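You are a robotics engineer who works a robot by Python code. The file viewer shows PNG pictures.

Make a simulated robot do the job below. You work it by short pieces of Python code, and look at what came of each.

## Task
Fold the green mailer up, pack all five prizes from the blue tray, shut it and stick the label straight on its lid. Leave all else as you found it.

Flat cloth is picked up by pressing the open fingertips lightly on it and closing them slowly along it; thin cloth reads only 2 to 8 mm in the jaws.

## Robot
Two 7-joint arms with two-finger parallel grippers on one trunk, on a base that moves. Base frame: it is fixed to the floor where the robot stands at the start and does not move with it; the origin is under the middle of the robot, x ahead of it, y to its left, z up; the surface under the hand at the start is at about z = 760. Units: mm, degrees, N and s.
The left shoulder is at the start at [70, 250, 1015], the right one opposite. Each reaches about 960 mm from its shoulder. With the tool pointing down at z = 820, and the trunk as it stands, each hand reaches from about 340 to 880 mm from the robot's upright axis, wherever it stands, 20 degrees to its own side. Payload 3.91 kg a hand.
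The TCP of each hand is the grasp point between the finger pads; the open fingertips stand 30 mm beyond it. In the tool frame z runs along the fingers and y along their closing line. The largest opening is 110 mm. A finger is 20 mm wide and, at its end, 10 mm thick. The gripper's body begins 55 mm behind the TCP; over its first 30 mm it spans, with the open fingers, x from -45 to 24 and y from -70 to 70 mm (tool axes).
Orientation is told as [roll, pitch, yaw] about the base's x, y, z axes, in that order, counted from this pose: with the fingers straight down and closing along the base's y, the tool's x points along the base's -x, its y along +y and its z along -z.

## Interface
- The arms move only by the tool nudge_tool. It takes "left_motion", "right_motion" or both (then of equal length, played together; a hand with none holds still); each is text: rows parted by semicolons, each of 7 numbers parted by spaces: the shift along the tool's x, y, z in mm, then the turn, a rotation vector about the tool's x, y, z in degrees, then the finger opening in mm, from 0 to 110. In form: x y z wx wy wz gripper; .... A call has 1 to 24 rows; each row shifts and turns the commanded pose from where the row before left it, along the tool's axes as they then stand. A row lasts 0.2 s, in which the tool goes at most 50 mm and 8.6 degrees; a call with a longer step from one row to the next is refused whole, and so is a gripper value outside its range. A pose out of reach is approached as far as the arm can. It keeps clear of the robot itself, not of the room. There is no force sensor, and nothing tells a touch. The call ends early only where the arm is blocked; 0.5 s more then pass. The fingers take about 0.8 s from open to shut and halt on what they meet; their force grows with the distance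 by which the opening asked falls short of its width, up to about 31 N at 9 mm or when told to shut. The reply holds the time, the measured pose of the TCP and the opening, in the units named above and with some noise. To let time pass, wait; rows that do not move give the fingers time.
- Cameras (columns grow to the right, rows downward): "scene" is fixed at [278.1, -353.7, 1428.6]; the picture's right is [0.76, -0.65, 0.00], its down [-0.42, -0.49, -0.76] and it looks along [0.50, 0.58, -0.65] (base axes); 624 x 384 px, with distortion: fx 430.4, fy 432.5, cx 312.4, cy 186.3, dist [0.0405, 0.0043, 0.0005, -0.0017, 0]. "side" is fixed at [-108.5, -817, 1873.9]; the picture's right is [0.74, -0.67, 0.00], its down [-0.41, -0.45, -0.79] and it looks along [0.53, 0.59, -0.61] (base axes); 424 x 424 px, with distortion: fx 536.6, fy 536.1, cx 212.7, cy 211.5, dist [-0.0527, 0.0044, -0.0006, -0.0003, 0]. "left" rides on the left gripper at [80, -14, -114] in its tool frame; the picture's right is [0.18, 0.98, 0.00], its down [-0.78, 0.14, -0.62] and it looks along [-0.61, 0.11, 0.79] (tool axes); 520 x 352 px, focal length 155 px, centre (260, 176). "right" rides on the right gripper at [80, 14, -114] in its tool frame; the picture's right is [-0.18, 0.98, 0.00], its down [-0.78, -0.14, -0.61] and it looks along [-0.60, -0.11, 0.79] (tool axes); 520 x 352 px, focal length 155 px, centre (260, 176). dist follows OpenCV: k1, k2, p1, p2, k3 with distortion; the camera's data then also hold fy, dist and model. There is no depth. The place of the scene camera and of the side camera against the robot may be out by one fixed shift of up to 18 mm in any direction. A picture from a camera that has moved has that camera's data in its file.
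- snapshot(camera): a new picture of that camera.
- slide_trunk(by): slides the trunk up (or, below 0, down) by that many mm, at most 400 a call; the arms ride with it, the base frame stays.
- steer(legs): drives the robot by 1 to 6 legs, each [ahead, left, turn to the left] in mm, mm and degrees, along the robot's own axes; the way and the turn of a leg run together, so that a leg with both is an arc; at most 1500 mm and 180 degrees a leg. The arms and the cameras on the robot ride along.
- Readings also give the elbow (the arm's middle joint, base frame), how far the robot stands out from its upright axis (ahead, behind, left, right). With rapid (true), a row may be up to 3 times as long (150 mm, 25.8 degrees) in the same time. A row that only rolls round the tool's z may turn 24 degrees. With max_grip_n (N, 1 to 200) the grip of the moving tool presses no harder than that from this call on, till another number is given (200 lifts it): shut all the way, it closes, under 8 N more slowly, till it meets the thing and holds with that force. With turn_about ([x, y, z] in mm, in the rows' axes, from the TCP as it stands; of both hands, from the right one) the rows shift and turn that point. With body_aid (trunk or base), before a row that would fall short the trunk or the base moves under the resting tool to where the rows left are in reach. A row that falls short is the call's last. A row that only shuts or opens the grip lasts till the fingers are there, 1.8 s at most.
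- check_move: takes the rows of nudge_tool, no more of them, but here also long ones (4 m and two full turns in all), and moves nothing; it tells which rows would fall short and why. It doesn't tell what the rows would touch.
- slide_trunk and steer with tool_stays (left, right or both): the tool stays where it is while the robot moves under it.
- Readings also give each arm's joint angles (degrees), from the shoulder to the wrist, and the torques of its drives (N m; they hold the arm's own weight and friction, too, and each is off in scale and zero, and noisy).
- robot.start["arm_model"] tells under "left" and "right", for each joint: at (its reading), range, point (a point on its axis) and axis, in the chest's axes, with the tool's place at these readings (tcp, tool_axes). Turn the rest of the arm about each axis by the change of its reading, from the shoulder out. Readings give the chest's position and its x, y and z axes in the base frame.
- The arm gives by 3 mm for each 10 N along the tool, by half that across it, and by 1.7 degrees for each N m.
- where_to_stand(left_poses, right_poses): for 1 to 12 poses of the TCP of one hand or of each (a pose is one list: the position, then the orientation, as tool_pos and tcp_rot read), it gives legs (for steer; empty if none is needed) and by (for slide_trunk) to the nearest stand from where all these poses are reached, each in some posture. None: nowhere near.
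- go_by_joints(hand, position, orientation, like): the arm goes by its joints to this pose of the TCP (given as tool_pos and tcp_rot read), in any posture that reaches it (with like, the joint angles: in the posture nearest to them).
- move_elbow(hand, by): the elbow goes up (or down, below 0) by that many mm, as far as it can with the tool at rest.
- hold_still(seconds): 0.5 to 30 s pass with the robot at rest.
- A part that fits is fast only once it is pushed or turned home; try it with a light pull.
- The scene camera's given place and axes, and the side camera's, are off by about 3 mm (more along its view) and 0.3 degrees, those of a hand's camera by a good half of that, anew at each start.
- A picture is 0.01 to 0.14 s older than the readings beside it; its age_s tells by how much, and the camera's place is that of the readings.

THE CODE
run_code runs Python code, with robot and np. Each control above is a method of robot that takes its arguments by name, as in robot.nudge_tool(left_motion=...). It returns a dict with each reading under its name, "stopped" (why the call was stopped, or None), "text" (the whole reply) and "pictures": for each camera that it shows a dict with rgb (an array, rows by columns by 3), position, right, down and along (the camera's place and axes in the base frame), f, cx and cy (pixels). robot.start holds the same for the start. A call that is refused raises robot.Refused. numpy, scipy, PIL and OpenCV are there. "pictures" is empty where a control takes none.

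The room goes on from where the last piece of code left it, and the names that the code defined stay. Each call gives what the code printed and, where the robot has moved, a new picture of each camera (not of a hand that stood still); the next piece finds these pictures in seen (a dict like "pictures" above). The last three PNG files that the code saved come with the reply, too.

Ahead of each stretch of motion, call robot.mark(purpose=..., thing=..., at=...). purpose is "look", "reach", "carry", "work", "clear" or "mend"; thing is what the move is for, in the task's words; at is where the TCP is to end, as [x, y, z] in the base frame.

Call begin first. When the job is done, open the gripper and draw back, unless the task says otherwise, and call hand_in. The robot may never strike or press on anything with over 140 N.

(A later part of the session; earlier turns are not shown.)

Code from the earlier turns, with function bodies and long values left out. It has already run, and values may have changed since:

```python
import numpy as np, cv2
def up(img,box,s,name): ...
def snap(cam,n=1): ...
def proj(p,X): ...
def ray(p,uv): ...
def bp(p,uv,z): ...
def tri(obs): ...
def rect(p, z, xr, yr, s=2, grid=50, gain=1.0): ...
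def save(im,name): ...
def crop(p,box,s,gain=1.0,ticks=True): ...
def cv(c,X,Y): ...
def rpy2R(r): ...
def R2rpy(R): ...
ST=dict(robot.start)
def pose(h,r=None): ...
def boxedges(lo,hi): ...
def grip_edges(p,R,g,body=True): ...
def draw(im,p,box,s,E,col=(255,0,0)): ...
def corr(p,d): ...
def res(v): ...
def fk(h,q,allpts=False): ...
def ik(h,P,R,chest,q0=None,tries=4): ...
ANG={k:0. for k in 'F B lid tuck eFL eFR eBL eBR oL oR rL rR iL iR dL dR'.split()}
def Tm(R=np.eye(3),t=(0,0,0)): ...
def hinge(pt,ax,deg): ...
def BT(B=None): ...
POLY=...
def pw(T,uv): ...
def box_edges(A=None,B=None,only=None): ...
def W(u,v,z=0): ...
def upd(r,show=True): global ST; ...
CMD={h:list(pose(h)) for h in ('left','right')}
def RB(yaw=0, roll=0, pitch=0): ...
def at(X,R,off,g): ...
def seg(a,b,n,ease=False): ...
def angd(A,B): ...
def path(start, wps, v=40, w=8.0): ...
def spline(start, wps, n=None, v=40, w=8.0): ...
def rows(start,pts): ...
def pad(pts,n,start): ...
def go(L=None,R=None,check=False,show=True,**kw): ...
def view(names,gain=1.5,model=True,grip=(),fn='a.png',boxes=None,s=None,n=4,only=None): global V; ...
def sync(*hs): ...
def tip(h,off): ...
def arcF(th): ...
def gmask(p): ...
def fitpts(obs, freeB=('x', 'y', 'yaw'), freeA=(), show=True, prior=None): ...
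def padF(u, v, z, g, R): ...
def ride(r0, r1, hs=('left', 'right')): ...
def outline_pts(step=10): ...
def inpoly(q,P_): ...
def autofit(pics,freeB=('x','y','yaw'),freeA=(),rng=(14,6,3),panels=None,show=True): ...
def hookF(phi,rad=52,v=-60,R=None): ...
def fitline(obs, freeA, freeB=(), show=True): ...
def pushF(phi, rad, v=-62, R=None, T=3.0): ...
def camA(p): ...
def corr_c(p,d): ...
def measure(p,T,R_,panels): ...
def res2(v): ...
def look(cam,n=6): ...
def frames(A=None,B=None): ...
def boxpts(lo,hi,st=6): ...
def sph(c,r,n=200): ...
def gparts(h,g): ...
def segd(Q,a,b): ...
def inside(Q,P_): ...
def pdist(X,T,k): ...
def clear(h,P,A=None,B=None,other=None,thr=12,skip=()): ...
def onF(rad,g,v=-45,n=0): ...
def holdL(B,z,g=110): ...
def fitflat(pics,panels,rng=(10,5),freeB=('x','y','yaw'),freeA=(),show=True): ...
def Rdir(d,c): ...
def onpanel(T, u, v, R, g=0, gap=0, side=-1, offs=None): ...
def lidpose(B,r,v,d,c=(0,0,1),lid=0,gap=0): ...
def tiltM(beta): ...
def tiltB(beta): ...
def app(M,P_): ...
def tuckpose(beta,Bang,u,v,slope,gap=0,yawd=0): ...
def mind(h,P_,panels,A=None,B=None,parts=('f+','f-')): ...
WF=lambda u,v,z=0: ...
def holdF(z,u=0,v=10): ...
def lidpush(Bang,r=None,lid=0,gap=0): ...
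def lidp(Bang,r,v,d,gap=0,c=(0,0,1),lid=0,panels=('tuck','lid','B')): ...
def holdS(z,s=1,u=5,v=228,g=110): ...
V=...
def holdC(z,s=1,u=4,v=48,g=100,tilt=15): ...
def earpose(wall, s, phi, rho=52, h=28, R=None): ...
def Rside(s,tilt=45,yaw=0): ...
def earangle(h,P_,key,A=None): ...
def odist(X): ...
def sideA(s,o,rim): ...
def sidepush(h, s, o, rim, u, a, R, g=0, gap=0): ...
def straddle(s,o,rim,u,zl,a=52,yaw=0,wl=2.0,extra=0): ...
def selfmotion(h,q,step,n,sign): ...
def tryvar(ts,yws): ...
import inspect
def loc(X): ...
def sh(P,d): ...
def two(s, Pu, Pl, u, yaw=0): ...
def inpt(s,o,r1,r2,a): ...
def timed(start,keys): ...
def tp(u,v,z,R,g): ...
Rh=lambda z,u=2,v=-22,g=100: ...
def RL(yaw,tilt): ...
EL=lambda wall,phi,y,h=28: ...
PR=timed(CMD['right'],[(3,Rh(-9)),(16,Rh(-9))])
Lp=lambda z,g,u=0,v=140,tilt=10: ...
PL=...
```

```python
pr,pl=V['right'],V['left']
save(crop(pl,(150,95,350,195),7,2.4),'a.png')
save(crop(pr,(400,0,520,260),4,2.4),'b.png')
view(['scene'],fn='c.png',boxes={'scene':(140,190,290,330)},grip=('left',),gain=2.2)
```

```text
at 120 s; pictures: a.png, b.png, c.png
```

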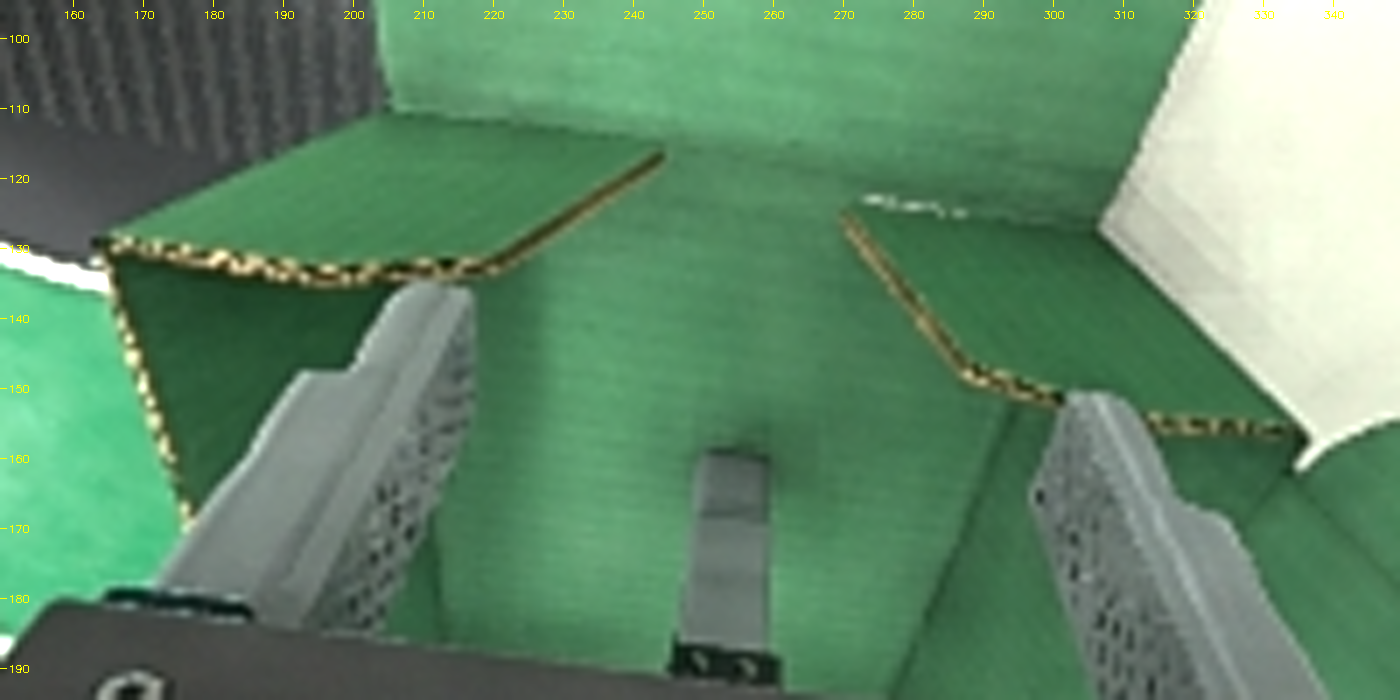

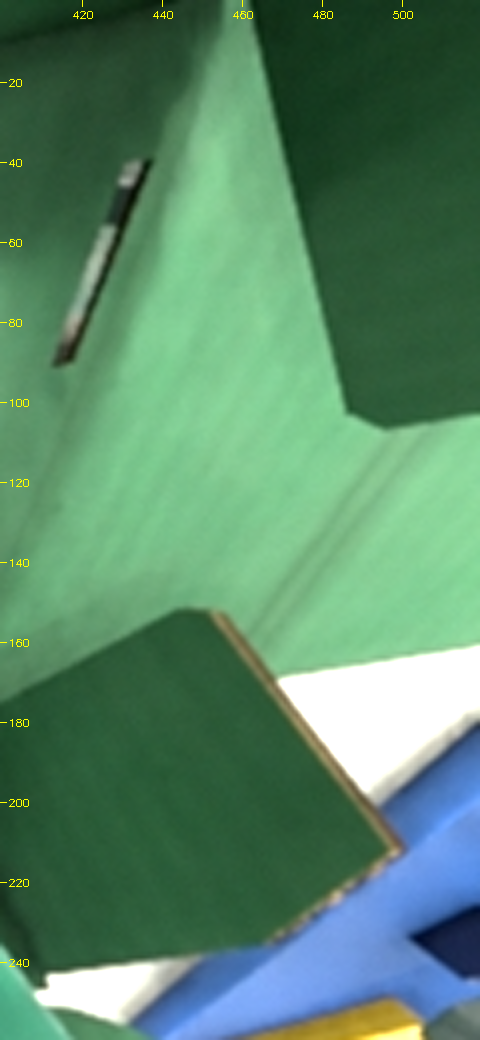

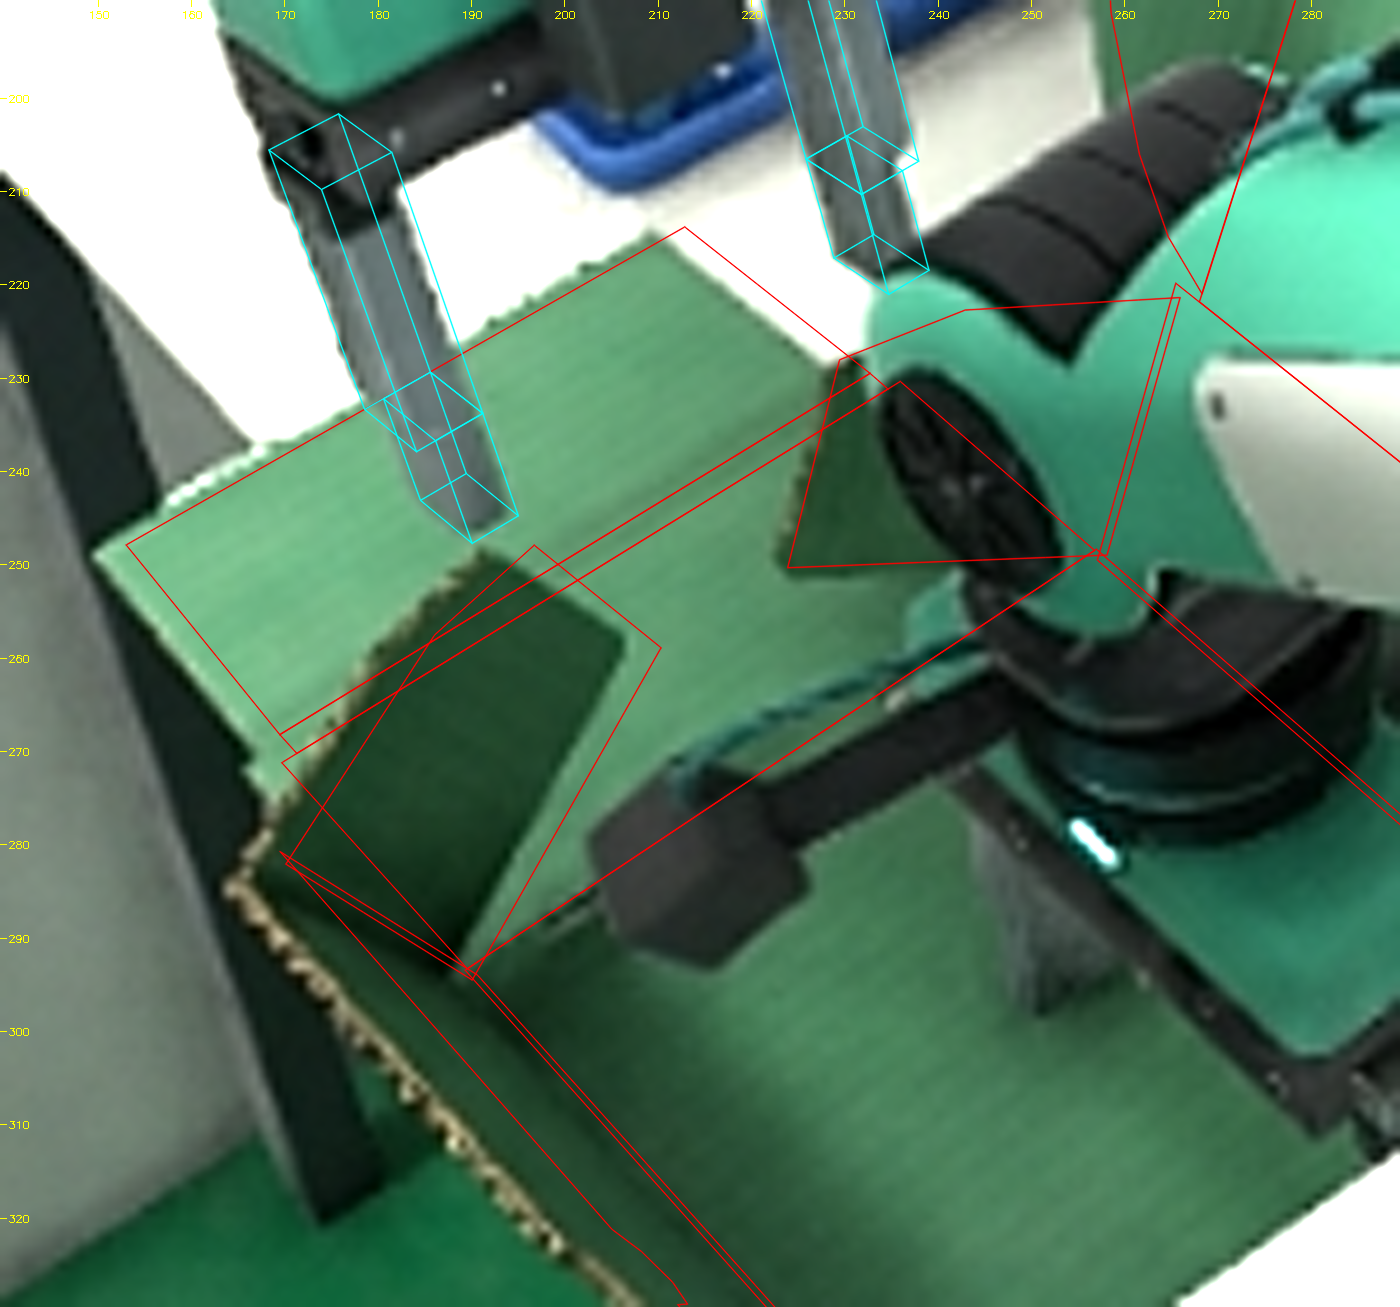

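```python
ps=V['scene']
obs=[(ps,'iL',(-73,274),(149.3,249)),(ps,'iL',(73,274),(209.3,214.5)),(pl,'floor',(80,123),(306.5,127.5)),(pl,'floor',(-80,123),(205.5,110.5)),
(pr,'floor',(-80,-123),(117,80)),
(pl,'eFL',(-134,195,-1.5),(220,132.7)),(pl,'eFL',(-146,170,-1.5),(196,134)),(pl,'eFL',(-149,121,-1.5),(165,129.5)),(pl,'eFL',(-82,195,-1.5),(244.5,116.7)),
(ps,'eFL',(-134,195,-1.5),(191,249)),(ps,'eFL',(-82,195,-1.5),(206.7,258.5)),(ps,'F',(-151,121,-1.5),(164.5,284.5)),
(pl,'eBL',(134,195,-1.5),(287.5,148)),(pl,'eBL',(82,195,-1.5),(270,125)),(pl,'eBL',(149,121,-1.5),(334.5,156.5)),(pr,'eBL',(134,195,-1.5),(499.5,212)),(pr,'eBL',(146,170,-1.5),(466,235)),(ps,'eBL',(134,195,-1.5),(228,229))]
fitpts(obs,freeB=('x','y','yaw'),freeA=('F','B','eFL','eBL'))
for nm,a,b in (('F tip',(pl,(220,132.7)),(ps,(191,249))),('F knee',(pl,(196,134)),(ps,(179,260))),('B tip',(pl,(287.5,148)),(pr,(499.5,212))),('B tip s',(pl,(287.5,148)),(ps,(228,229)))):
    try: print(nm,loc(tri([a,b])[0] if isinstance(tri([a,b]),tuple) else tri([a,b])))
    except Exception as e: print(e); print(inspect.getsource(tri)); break
T=frames()
for k,q in (('eFL',(-146,170,-1.5)),('eFL',(-134,195,-1.5)),('eBL',(146,170,-1.5)),('eBL',(134,195,-1.5))): print(k,q,loc(pw(T[k],q)))
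p=pose('left'); print('tips',loc(p[0]+p[1]@np.array([0,-p[2]/2,30])), loc(p[0]+p[1]@np.array([0,p[2]/2,30])))
```

```text
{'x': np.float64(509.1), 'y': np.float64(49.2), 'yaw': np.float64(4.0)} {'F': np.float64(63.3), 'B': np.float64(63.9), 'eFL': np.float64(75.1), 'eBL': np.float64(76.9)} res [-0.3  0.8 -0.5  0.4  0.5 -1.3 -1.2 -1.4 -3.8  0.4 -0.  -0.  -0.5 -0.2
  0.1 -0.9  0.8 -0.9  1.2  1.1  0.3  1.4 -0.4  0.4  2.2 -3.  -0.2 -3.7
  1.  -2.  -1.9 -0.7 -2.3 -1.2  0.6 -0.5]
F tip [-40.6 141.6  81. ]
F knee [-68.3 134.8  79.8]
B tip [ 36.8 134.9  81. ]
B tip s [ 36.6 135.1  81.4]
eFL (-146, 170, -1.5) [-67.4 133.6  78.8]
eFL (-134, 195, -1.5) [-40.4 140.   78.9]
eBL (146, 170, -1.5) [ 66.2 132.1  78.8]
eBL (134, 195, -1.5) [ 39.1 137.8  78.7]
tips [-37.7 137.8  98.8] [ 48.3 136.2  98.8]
at 120 s; pictures: none, as the robot has not moved
```

```python
Lp=lambda z,g,u=-1.5,v=136,tilt=6: tp(u,v,z,RL(-90,tilt),g)
keys=[(2,Lp(86,96)),(4,Lp(78.5,96))]
P=timed(CMD['left'],keys)
for z,g in ((78,88),(77,80),(75.3,71),(73.3,62),(71,53),(68.3,45),(65.5,38),(62.8,31),(61,31)): P.append(Lp(z,g))
print([round(p[2],1) for p in P])
for i in (0,5,len(P)-1): print(clear('left',P[i],dict(ANG,F=90,B=90) if i>6 else ANG,other=pose('right'),thr=20,skip=('eFL','eBL')))
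print(clear('right',pose('right'),dict(ANG,F=90,B=90),thr=25))
robot.mark(purpose='work',thing='green mailer: press the left ears down to hold front and back walls upright',at=P[-1][0].round().tolist())
r=go(L=P)
ANG.update(F=89,B=89)
view(['right','left'],fn='b.png',model=True,gain=2)
view(['scene','side'],fn='a.png',boxes={'scene':(130,90,450,384),'side':(90,150,300,340)})
```

```text
[92.9, 96.0, 96.0, 96.0, 88, 80, 71, 62, 53, 45, 38, 31, 31]



f+-floor 1, f+-table 4, f--floor 1, f--table 4, wrist-lid 20, wrist-tuck 21
t 123.8 stopped None
 l [496.5, 189.6, 860.0] [-0.1, -6.2, -86.0] g29.2 q[81, 55, -105, 125, 74, -69, -13] err [-1.4  1.7  6.4] [-0.2  0.1 -0. ]
 r [517.3, 28.9, 793.8] [0.0, -0.3, 3.0] g99.8 q[90, 4, -123, 99, 84, -57, 94] err [ 1.1  3.4 10. ] [ 0.  -0.3 -0.1]
at 124 s; pictures: scene, left, side, b.png, a.png
```

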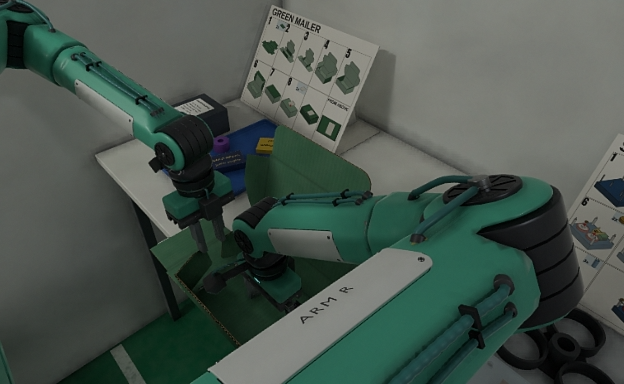

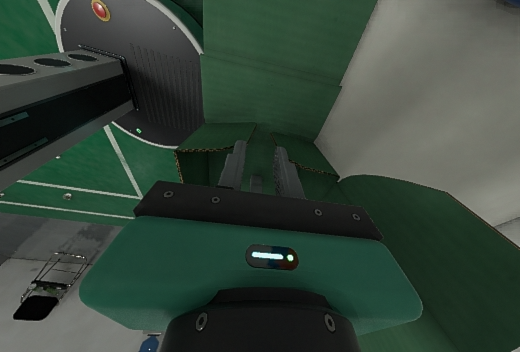

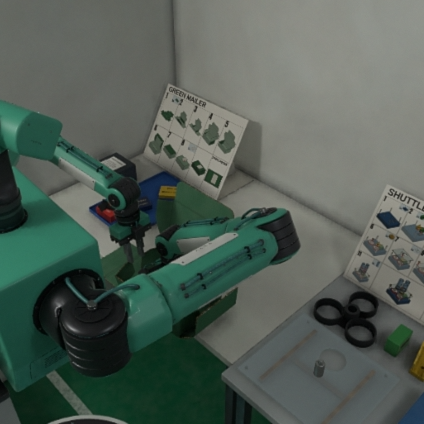

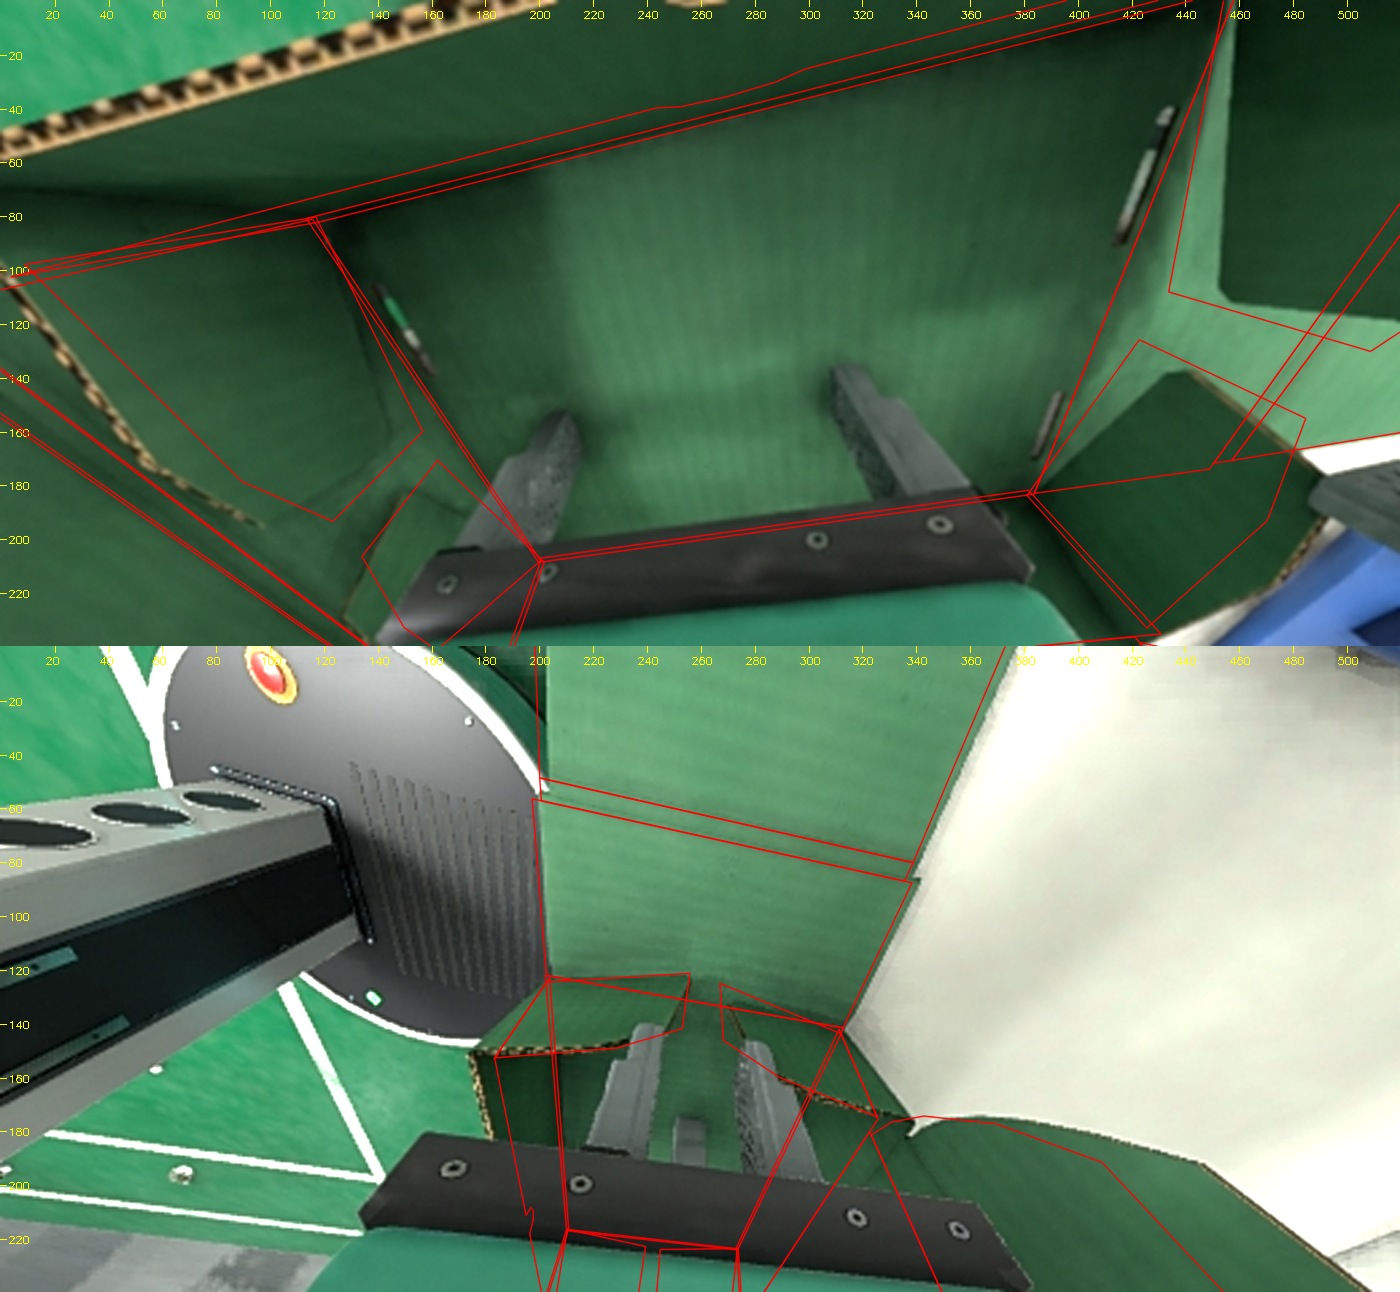

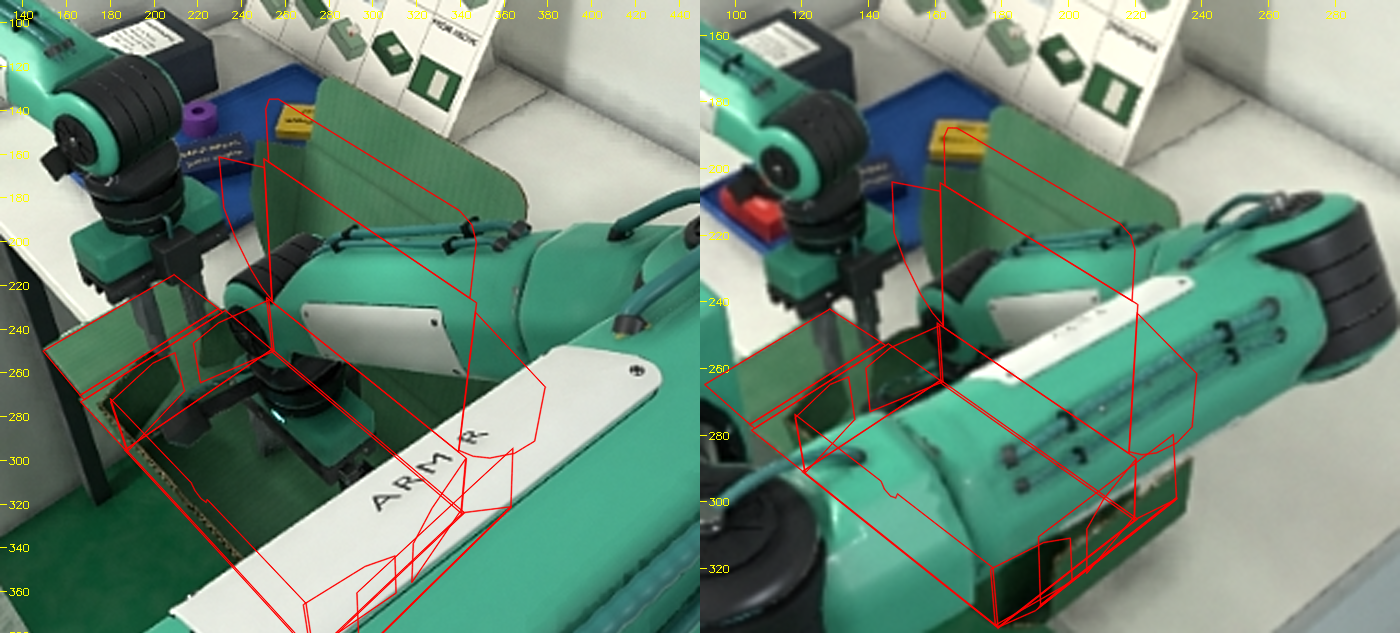

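```python
pr,pl,ps=V['right'],V['left'],V['scene']
ANG.update(F=82,B=79)
fitflat([V['scene'],V['side']],['lid','tuck','dL'],freeB=(),freeA=('lid',))
save(crop(pl,(160,105,350,200),7,2.4),'a.png')
save(crop(pr,(400,80,520,260),6,2.4),'b.png')
```

```text
[26, 25] {} {'lid': -4.8} med 0.24
at 124 s; pictures: a.png, b.png
```

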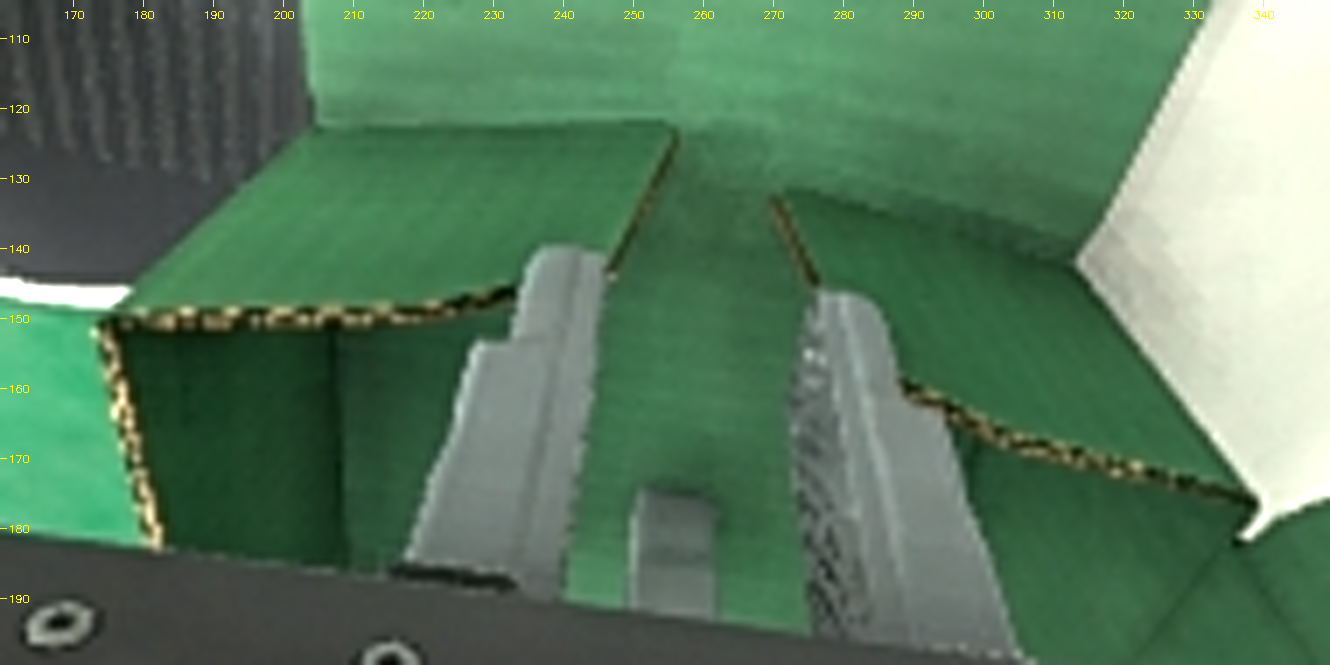

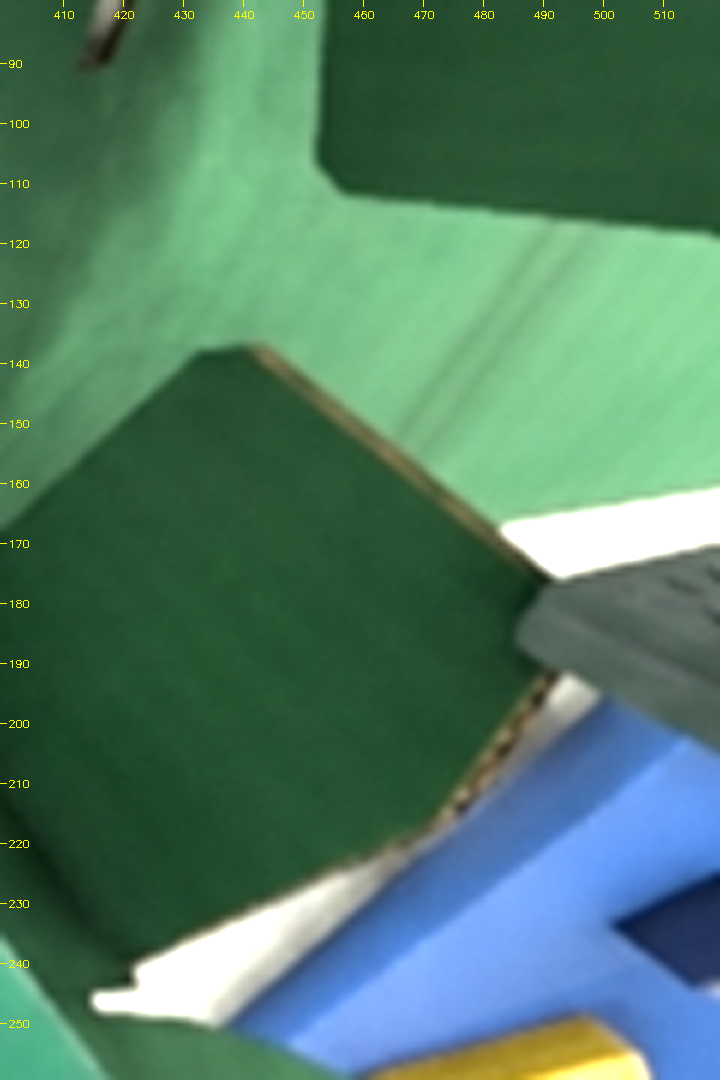

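```python
for k in ('eFL','eBL','eFR','eBR'):
    POLY[k]=[(np.sign(a)*{134:136,146:147.5}.get(abs(a),abs(a)),b) for a,b in POLY[k]]
obs=[(pl,'floor',(80,123),(313,142)),(pl,'floor',(-80,123),(204.5,122.5)),(pr,'floor',(-80,-123),(119,80)),
(pl,'eFL',(-147.5,170,-1.5),(219,149.3)),(pl,'eFL',(-149,121,-1.5),(174.5,150.5)),(pl,'eFL',(-83,195,-1.5),(256,123.5)),
(pl,'eBL',(83,195,-1.5),(270,132.5)),(pl,'eBL',(149,121,-1.5),(337.5,176)),(pl,'eBL',(147.5,170,-1.5),(302,167)),(pr,'eBL',(147.5,170,-1.5),(472,217)),(pr,'eBL',(136,195,-1.5),(498,182)),(pr,'eBL',(84,195,-1.5),(442,137))]
fitpts(obs,freeB=('x','y','yaw'),freeA=('F','B','eFL','eBL'))
T=frames()
for k,q in (('eFL',(-147.5,170,-1.5)),('eFL',(-136,195,-1.5)),('eBL',(147.5,170,-1.5)),('eBL',(136,195,-1.5))): print(k,q,loc(pw(T[k],q)))
p=pose('left'); print('tips',loc(p[0]+p[1]@np.array([0,-p[2]/2,30])), loc(p[0]+p[1]@np.array([0,p[2]/2,30])))
def onv(p,px,v):
    o=loc(p['position']); d=BT()[:3,:3].T@ray(p,px); return (o+d*(v-o[1])/d[1]).round(1)
print(onv(pr,(498,182),136),onv(pr,(486,186),126),onv(pr,(491,177),126))
```

```text
{'x': np.float64(509.7), 'y': np.float64(49.2), 'yaw': np.float64(3.8)} {'F': np.float64(81.6), 'B': np.float64(77.5), 'eFL': np.float64(75.2), 'eBL': np.float64(76.5)} res [ 0.3 -0.5 -1.8 -1.  -5.5  0.5 -0.1  0.5  0.4 -1.2 -0.9 -0.3  0.1 -3.3
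 -0.5 -1.6  2.7 -0.9 -0.1 -0.4 -0.1  2.3 -4.1 -0.5]
eFL (-147.5, 170, -1.5) [-43.  133.6  72.2]
eFL (-136, 195, -1.5) [-17.4 140.   64.3]
eBL (147.5, 170, -1.5) [ 48.1 132.4  74.7]
eBL (136, 195, -1.5) [ 21.9 138.2  68.8]
tips [-18.5 137.7  67.4] [ 10.7 137.8  67.4]
[ 19.  136.   69.1] [ 18.2 126.   71.8] [ 11.7 126.   70.5]
at 124 s; pictures: none, as the robot has not moved
```

```python
c0=CMD['left']
def Ld(dz,g,du=0): return [c0[0]+BT()[:3,:3]@np.array([du,0,dz]),c0[1],g]
P=[Ld(-2.5,31),Ld(-4.5,31),Ld(-6,27,-.3),Ld(-7.5,23,-.6),Ld(-9,19,-.9),Ld(-10,15,-1.2),Ld(-10,11,-1.5),Ld(-10,11,-1.5)]
robot.mark(purpose='work',thing='green mailer: press the left ears down to hold front and back walls upright',at=P[-1][0].round().tolist())
r=go(L=P)
ANG.update(F=89,B=86)
view(['right','left'],fn='b.png',model=True,gain=2)
```

```text
t 127.0 stopped None
 l [497.3, 189.3, 851.2] [0.4, -5.8, -85.9] g11.6 q[80, 54, -106, 125, 72, -68, -12] err [0.9 1.5 7.6] [ 0.2 -0.4  0.1]
 r [517.3, 28.8, 793.8] [0.0, -0.3, 3.0] g99.8 q[90, 4, -123, 99, 84, -57, 94] err [ 1.1  3.3 10. ] [ 0.  -0.3 -0.1]
at 127 s; pictures: scene, left, side, b.png
```

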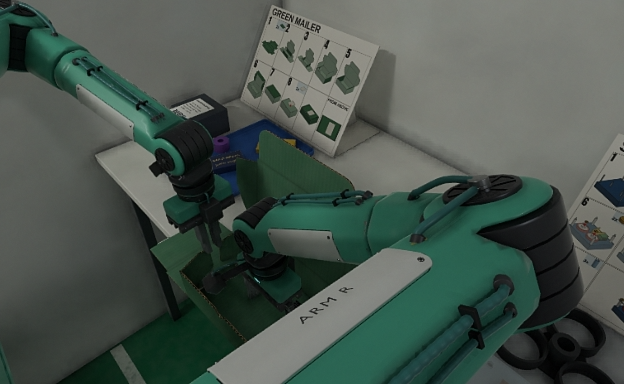

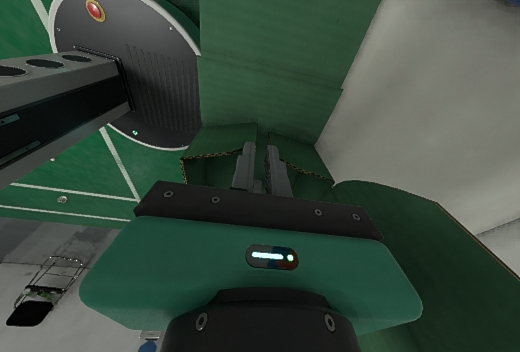

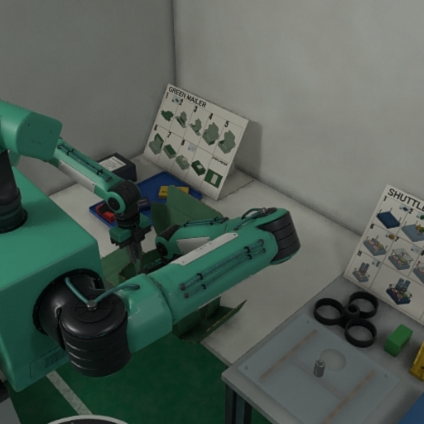

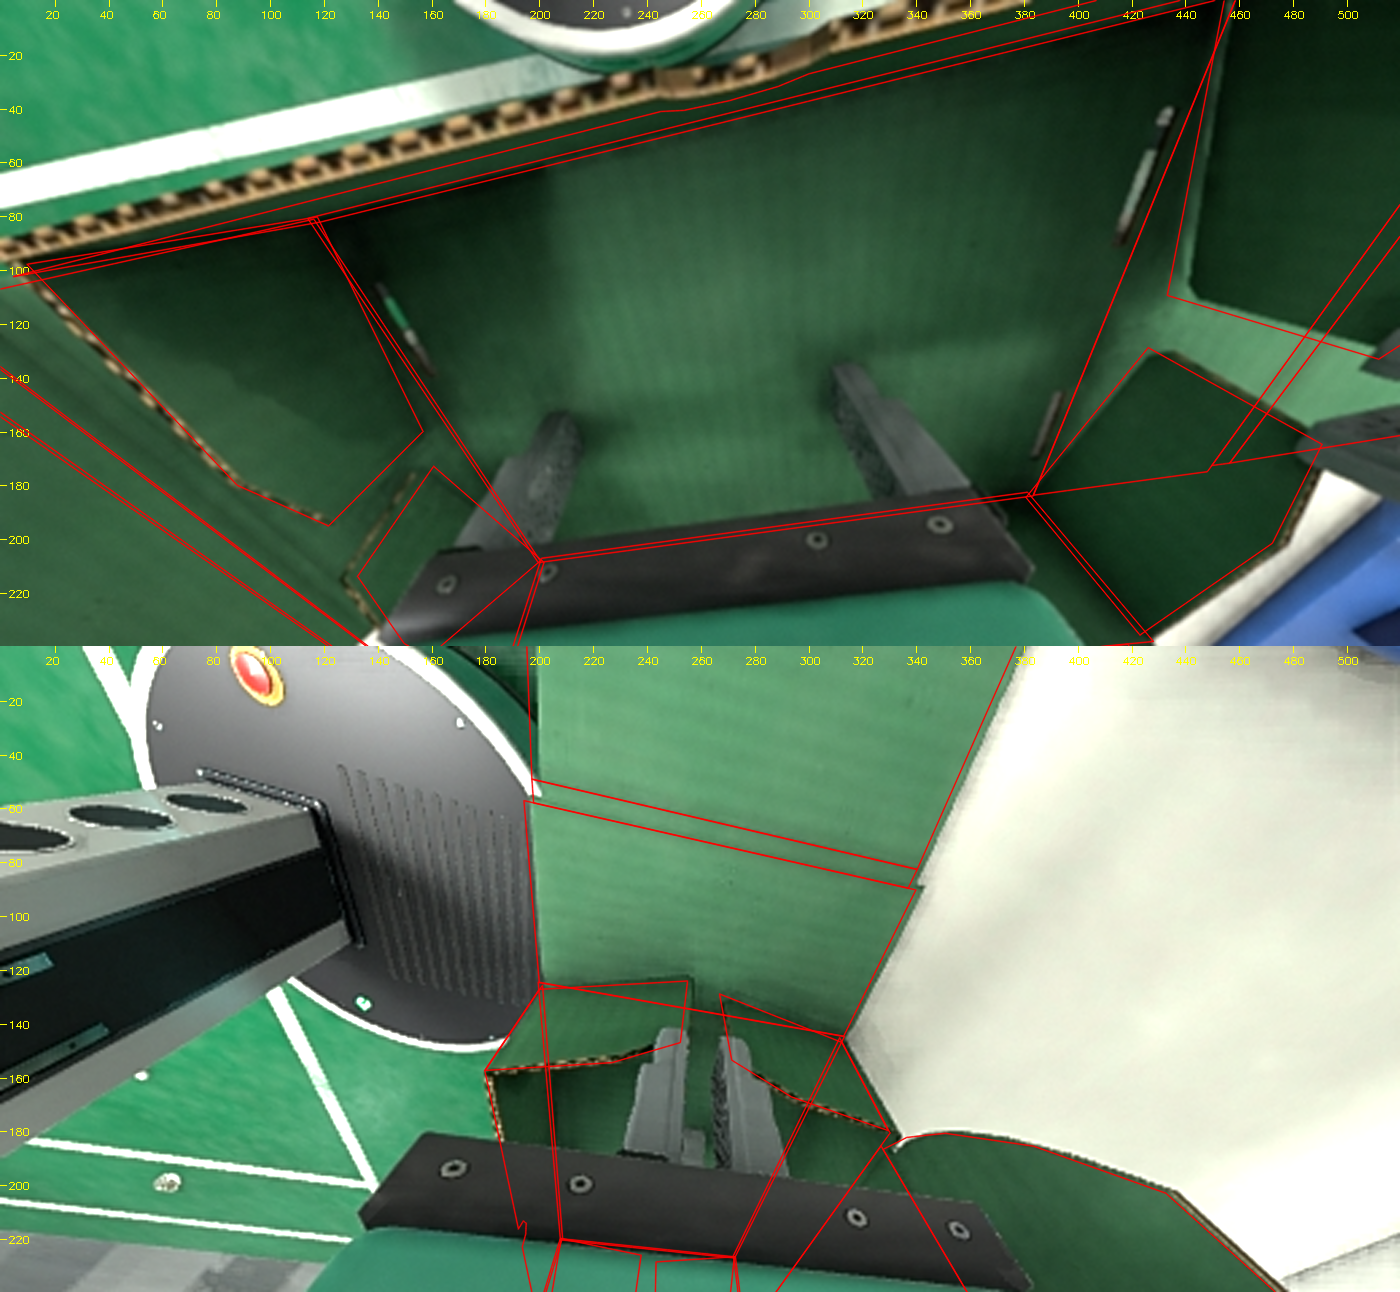

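```python
ANG.update(F=88.5,B=85.5,oR=20,rR=12,iR=22,eFR=78,eBR=74)
view(['side'],fn='a.png',boxes={'side':(150,260,270,360)},gain=2)
view(['right'],fn='b.png',boxes={'right':(0,60,260,352)},gain=2.4)
```

```text
at 127 s; pictures: a.png, b.png
```

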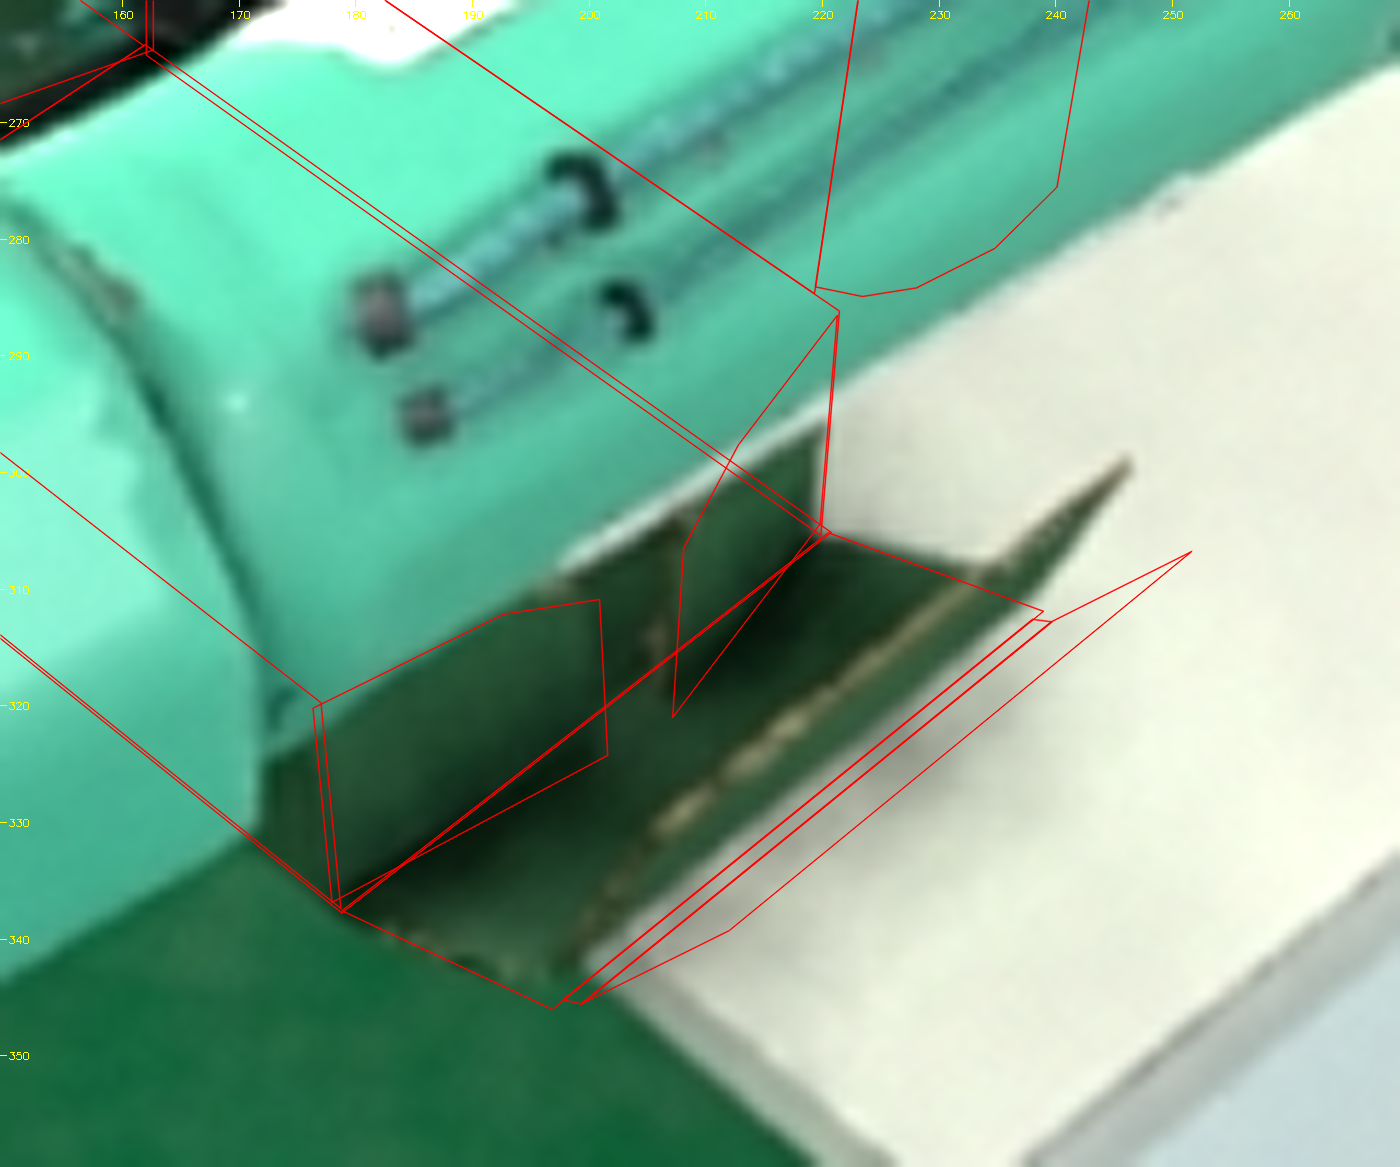

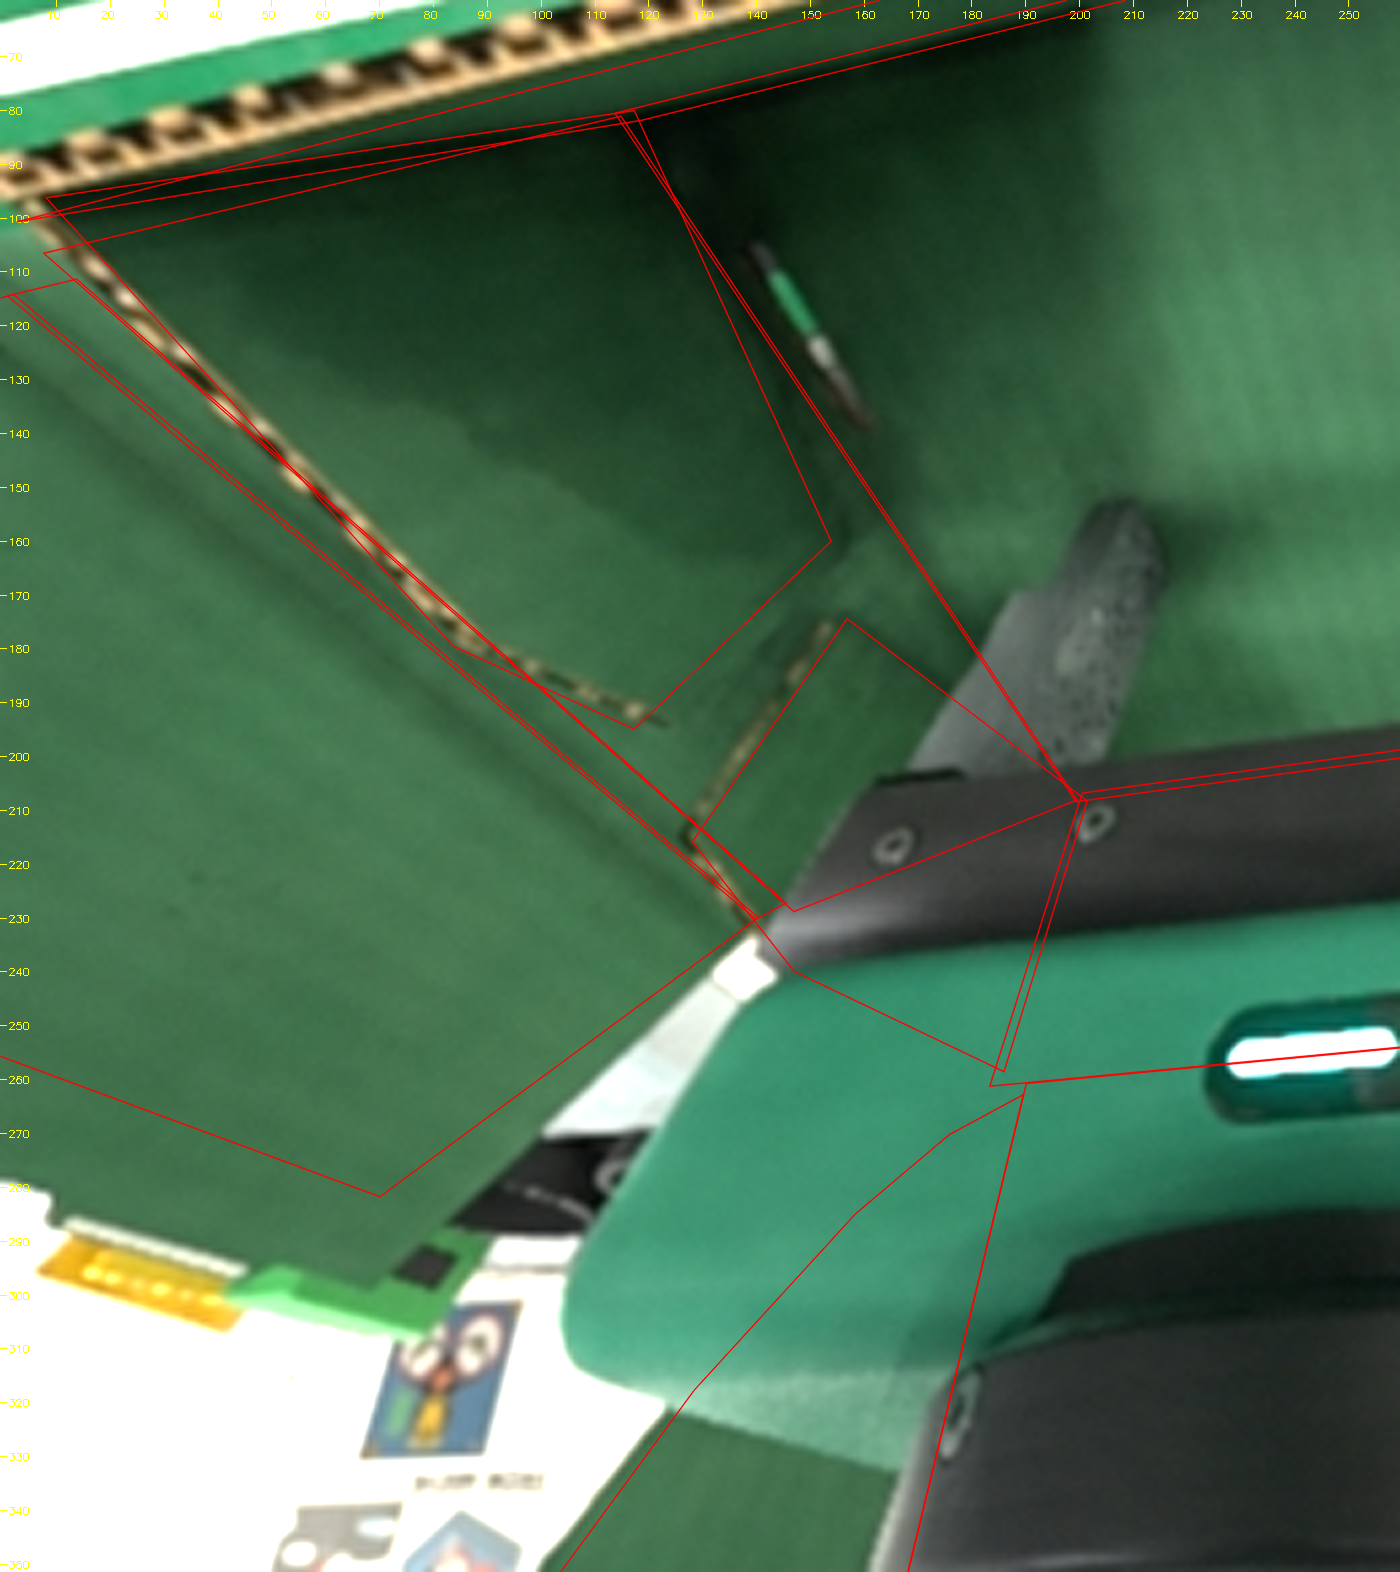

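```python
sd,pr=V['side'],V['right']
obs=[(sd,'iR',(73,-274,-1.5),(246.2,299)),(sd,'iR',(-73,-274,-1.5),(204.8,331.5)),(sd,'iR',(-76,-202.5,-1.5),(198,343.3)),(pr,'iR',(73,-274,0),(69,299))]
ANG.update(rR=15)
fitpts(obs,freeB=(),freeA=('oR','iR'))
T=frames()
for k,q in (('oR',(0,-195.5,-3)),('iR',(0,-202.5,-3)),('iR',(0,-274,-3))): print(k,loc(pw(T[k],q)))
U=-8
def Rt(v,z,tilt,g=0,yaw=0,u=U):
    # upper fingertip's upper edge at (v,z)
    return at(W(u,v,z),Rside(-1,tilt,yaw),(0,g/2+10,30),g)
def arc(th,r,off=1.5): return (-123-r*np.cos(np.radians(th))-off*np.sin(np.radians(th)), -1.5+r*np.sin(np.radians(th))-off*np.cos(np.radians(th)))
for th in (28,36,45,55,65): print(th,np.round(arc(th,60),1))
def mk(yaw):
    k1=[(1,Rh(15)),(4,tp(-2,-45,125,Rside(-1,6,0),80)),(8,tp(-6,-190,150,Rside(-1,26,yaw*.5),30)),(11,Rt(-262,105,42,0,yaw)),(14,Rt(-232,36,50,0,yaw)),(16,Rt(-200,22,50,0,yaw))]
    return timed(CMD['right'],k1)
for yaw in (0,-15):
    P1=mk(yaw)
    P2=timed(P1[-1],[(2,Rt(-181,24,50,0,yaw)),(4,Rt(-173,33,50,0,yaw)),(6,Rt(-166,41,49,0,yaw)),(8,Rt(*arc(64,60),47,0,yaw))])
    if yaw==0:
        for i,p in enumerate(P1+P2[:2]): print(i+1,clear('right',p,other=pose('left'),thr=14))
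    go(R=P1+P2,check=True)
```

```text
{} {'oR': np.float64(26.5), 'iR': np.float64(25.2)} res [ 0.8  0.3  2.3 -0.1  0.4 -0.3  0.8  0.5]
oR [  -0.  -188.6   29.5]
iR [   0.  -194.5   34.9]
iR [   0.  -222.8  100.5]
28 [-176.7   25.3]
36 [-172.4   32.6]
45 [-166.5   39.9]
55 [-158.6   46.8]
65 [-149.7   52.2]
1 
2 
3 
4 
5 
6 
7 
8 
9 
10 
11 
12 
13 
14 
15 f--table 14
16 f+-oR 13, f+-rR 13, f+-iR 13, f--table 9
17 f+-oR 6, f+-rR 5, f+-iR 6, f--table 10, body-iR 8
18 f+-oR -0, f+-rR -1, f+-iR -1, f--oR 9, f--rR 9, f--iR 10, f--table 11, body-iR 3
24 rows: every row is in reach
24 rows: every row is in reach
at 127 s; pictures: scene, side
```

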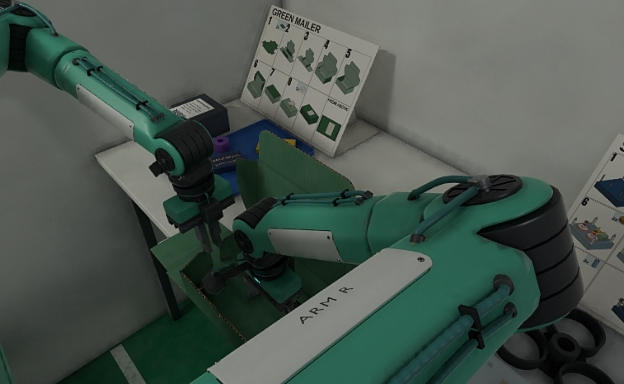

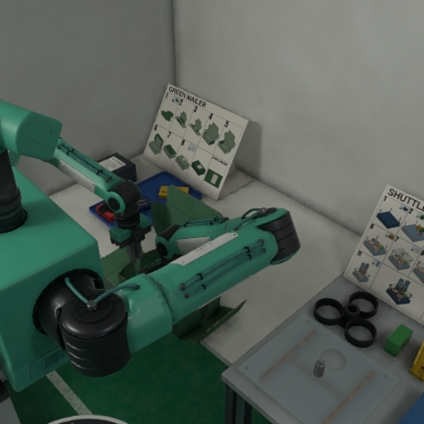

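```python
P1=mk(0)
P2=timed(P1[-1],[(2,Rt(-181,24,50)),(4,Rt(-173,33,50)),(6,Rt(-166,41,49)),(8,Rt(*arc(60,61),47))])
robot.mark(purpose='reach',thing='green mailer: right side wall',at=P1[-1][0].round().tolist())
r=go(R=P1,show=False)
if not r['stopped']:
    robot.mark(purpose='work',thing='green mailer: lift right side wall',at=P2[-1][0].round().tolist())
    r=go(R=P2)
print(ST['right_elbow'])
ANG.update(oR=60,eFR=87,eBR=87)
view(['scene','side'],fn='a.png',boxes={'scene':(130,90,450,384),'side':(90,150,300,360)})
view(['right','left'],fn='b.png',model=True,gain=2)
```

```text
t 135.6 stopped None
 l [497.7, 188.7, 850.0] [0.2, -5.9, -86.2] g10.2 q[80, 55, -105, 125, 72, -69, -12] err [1.3 0.9 6.4] [ 0.1 -0.2 -0.2]
 r [514.8, -137.0, 825.1] [47.2, -0.1, 3.8] g0.0 q[80, 50, -118, 113, 116, -24, 27] err [ 1.  -2.5 -1.4] [ 0.2 -0.1  0. ]
[391.7, -568.6, 1137.8]
at 136 s; pictures: scene, right, side, a.png, b.png
```

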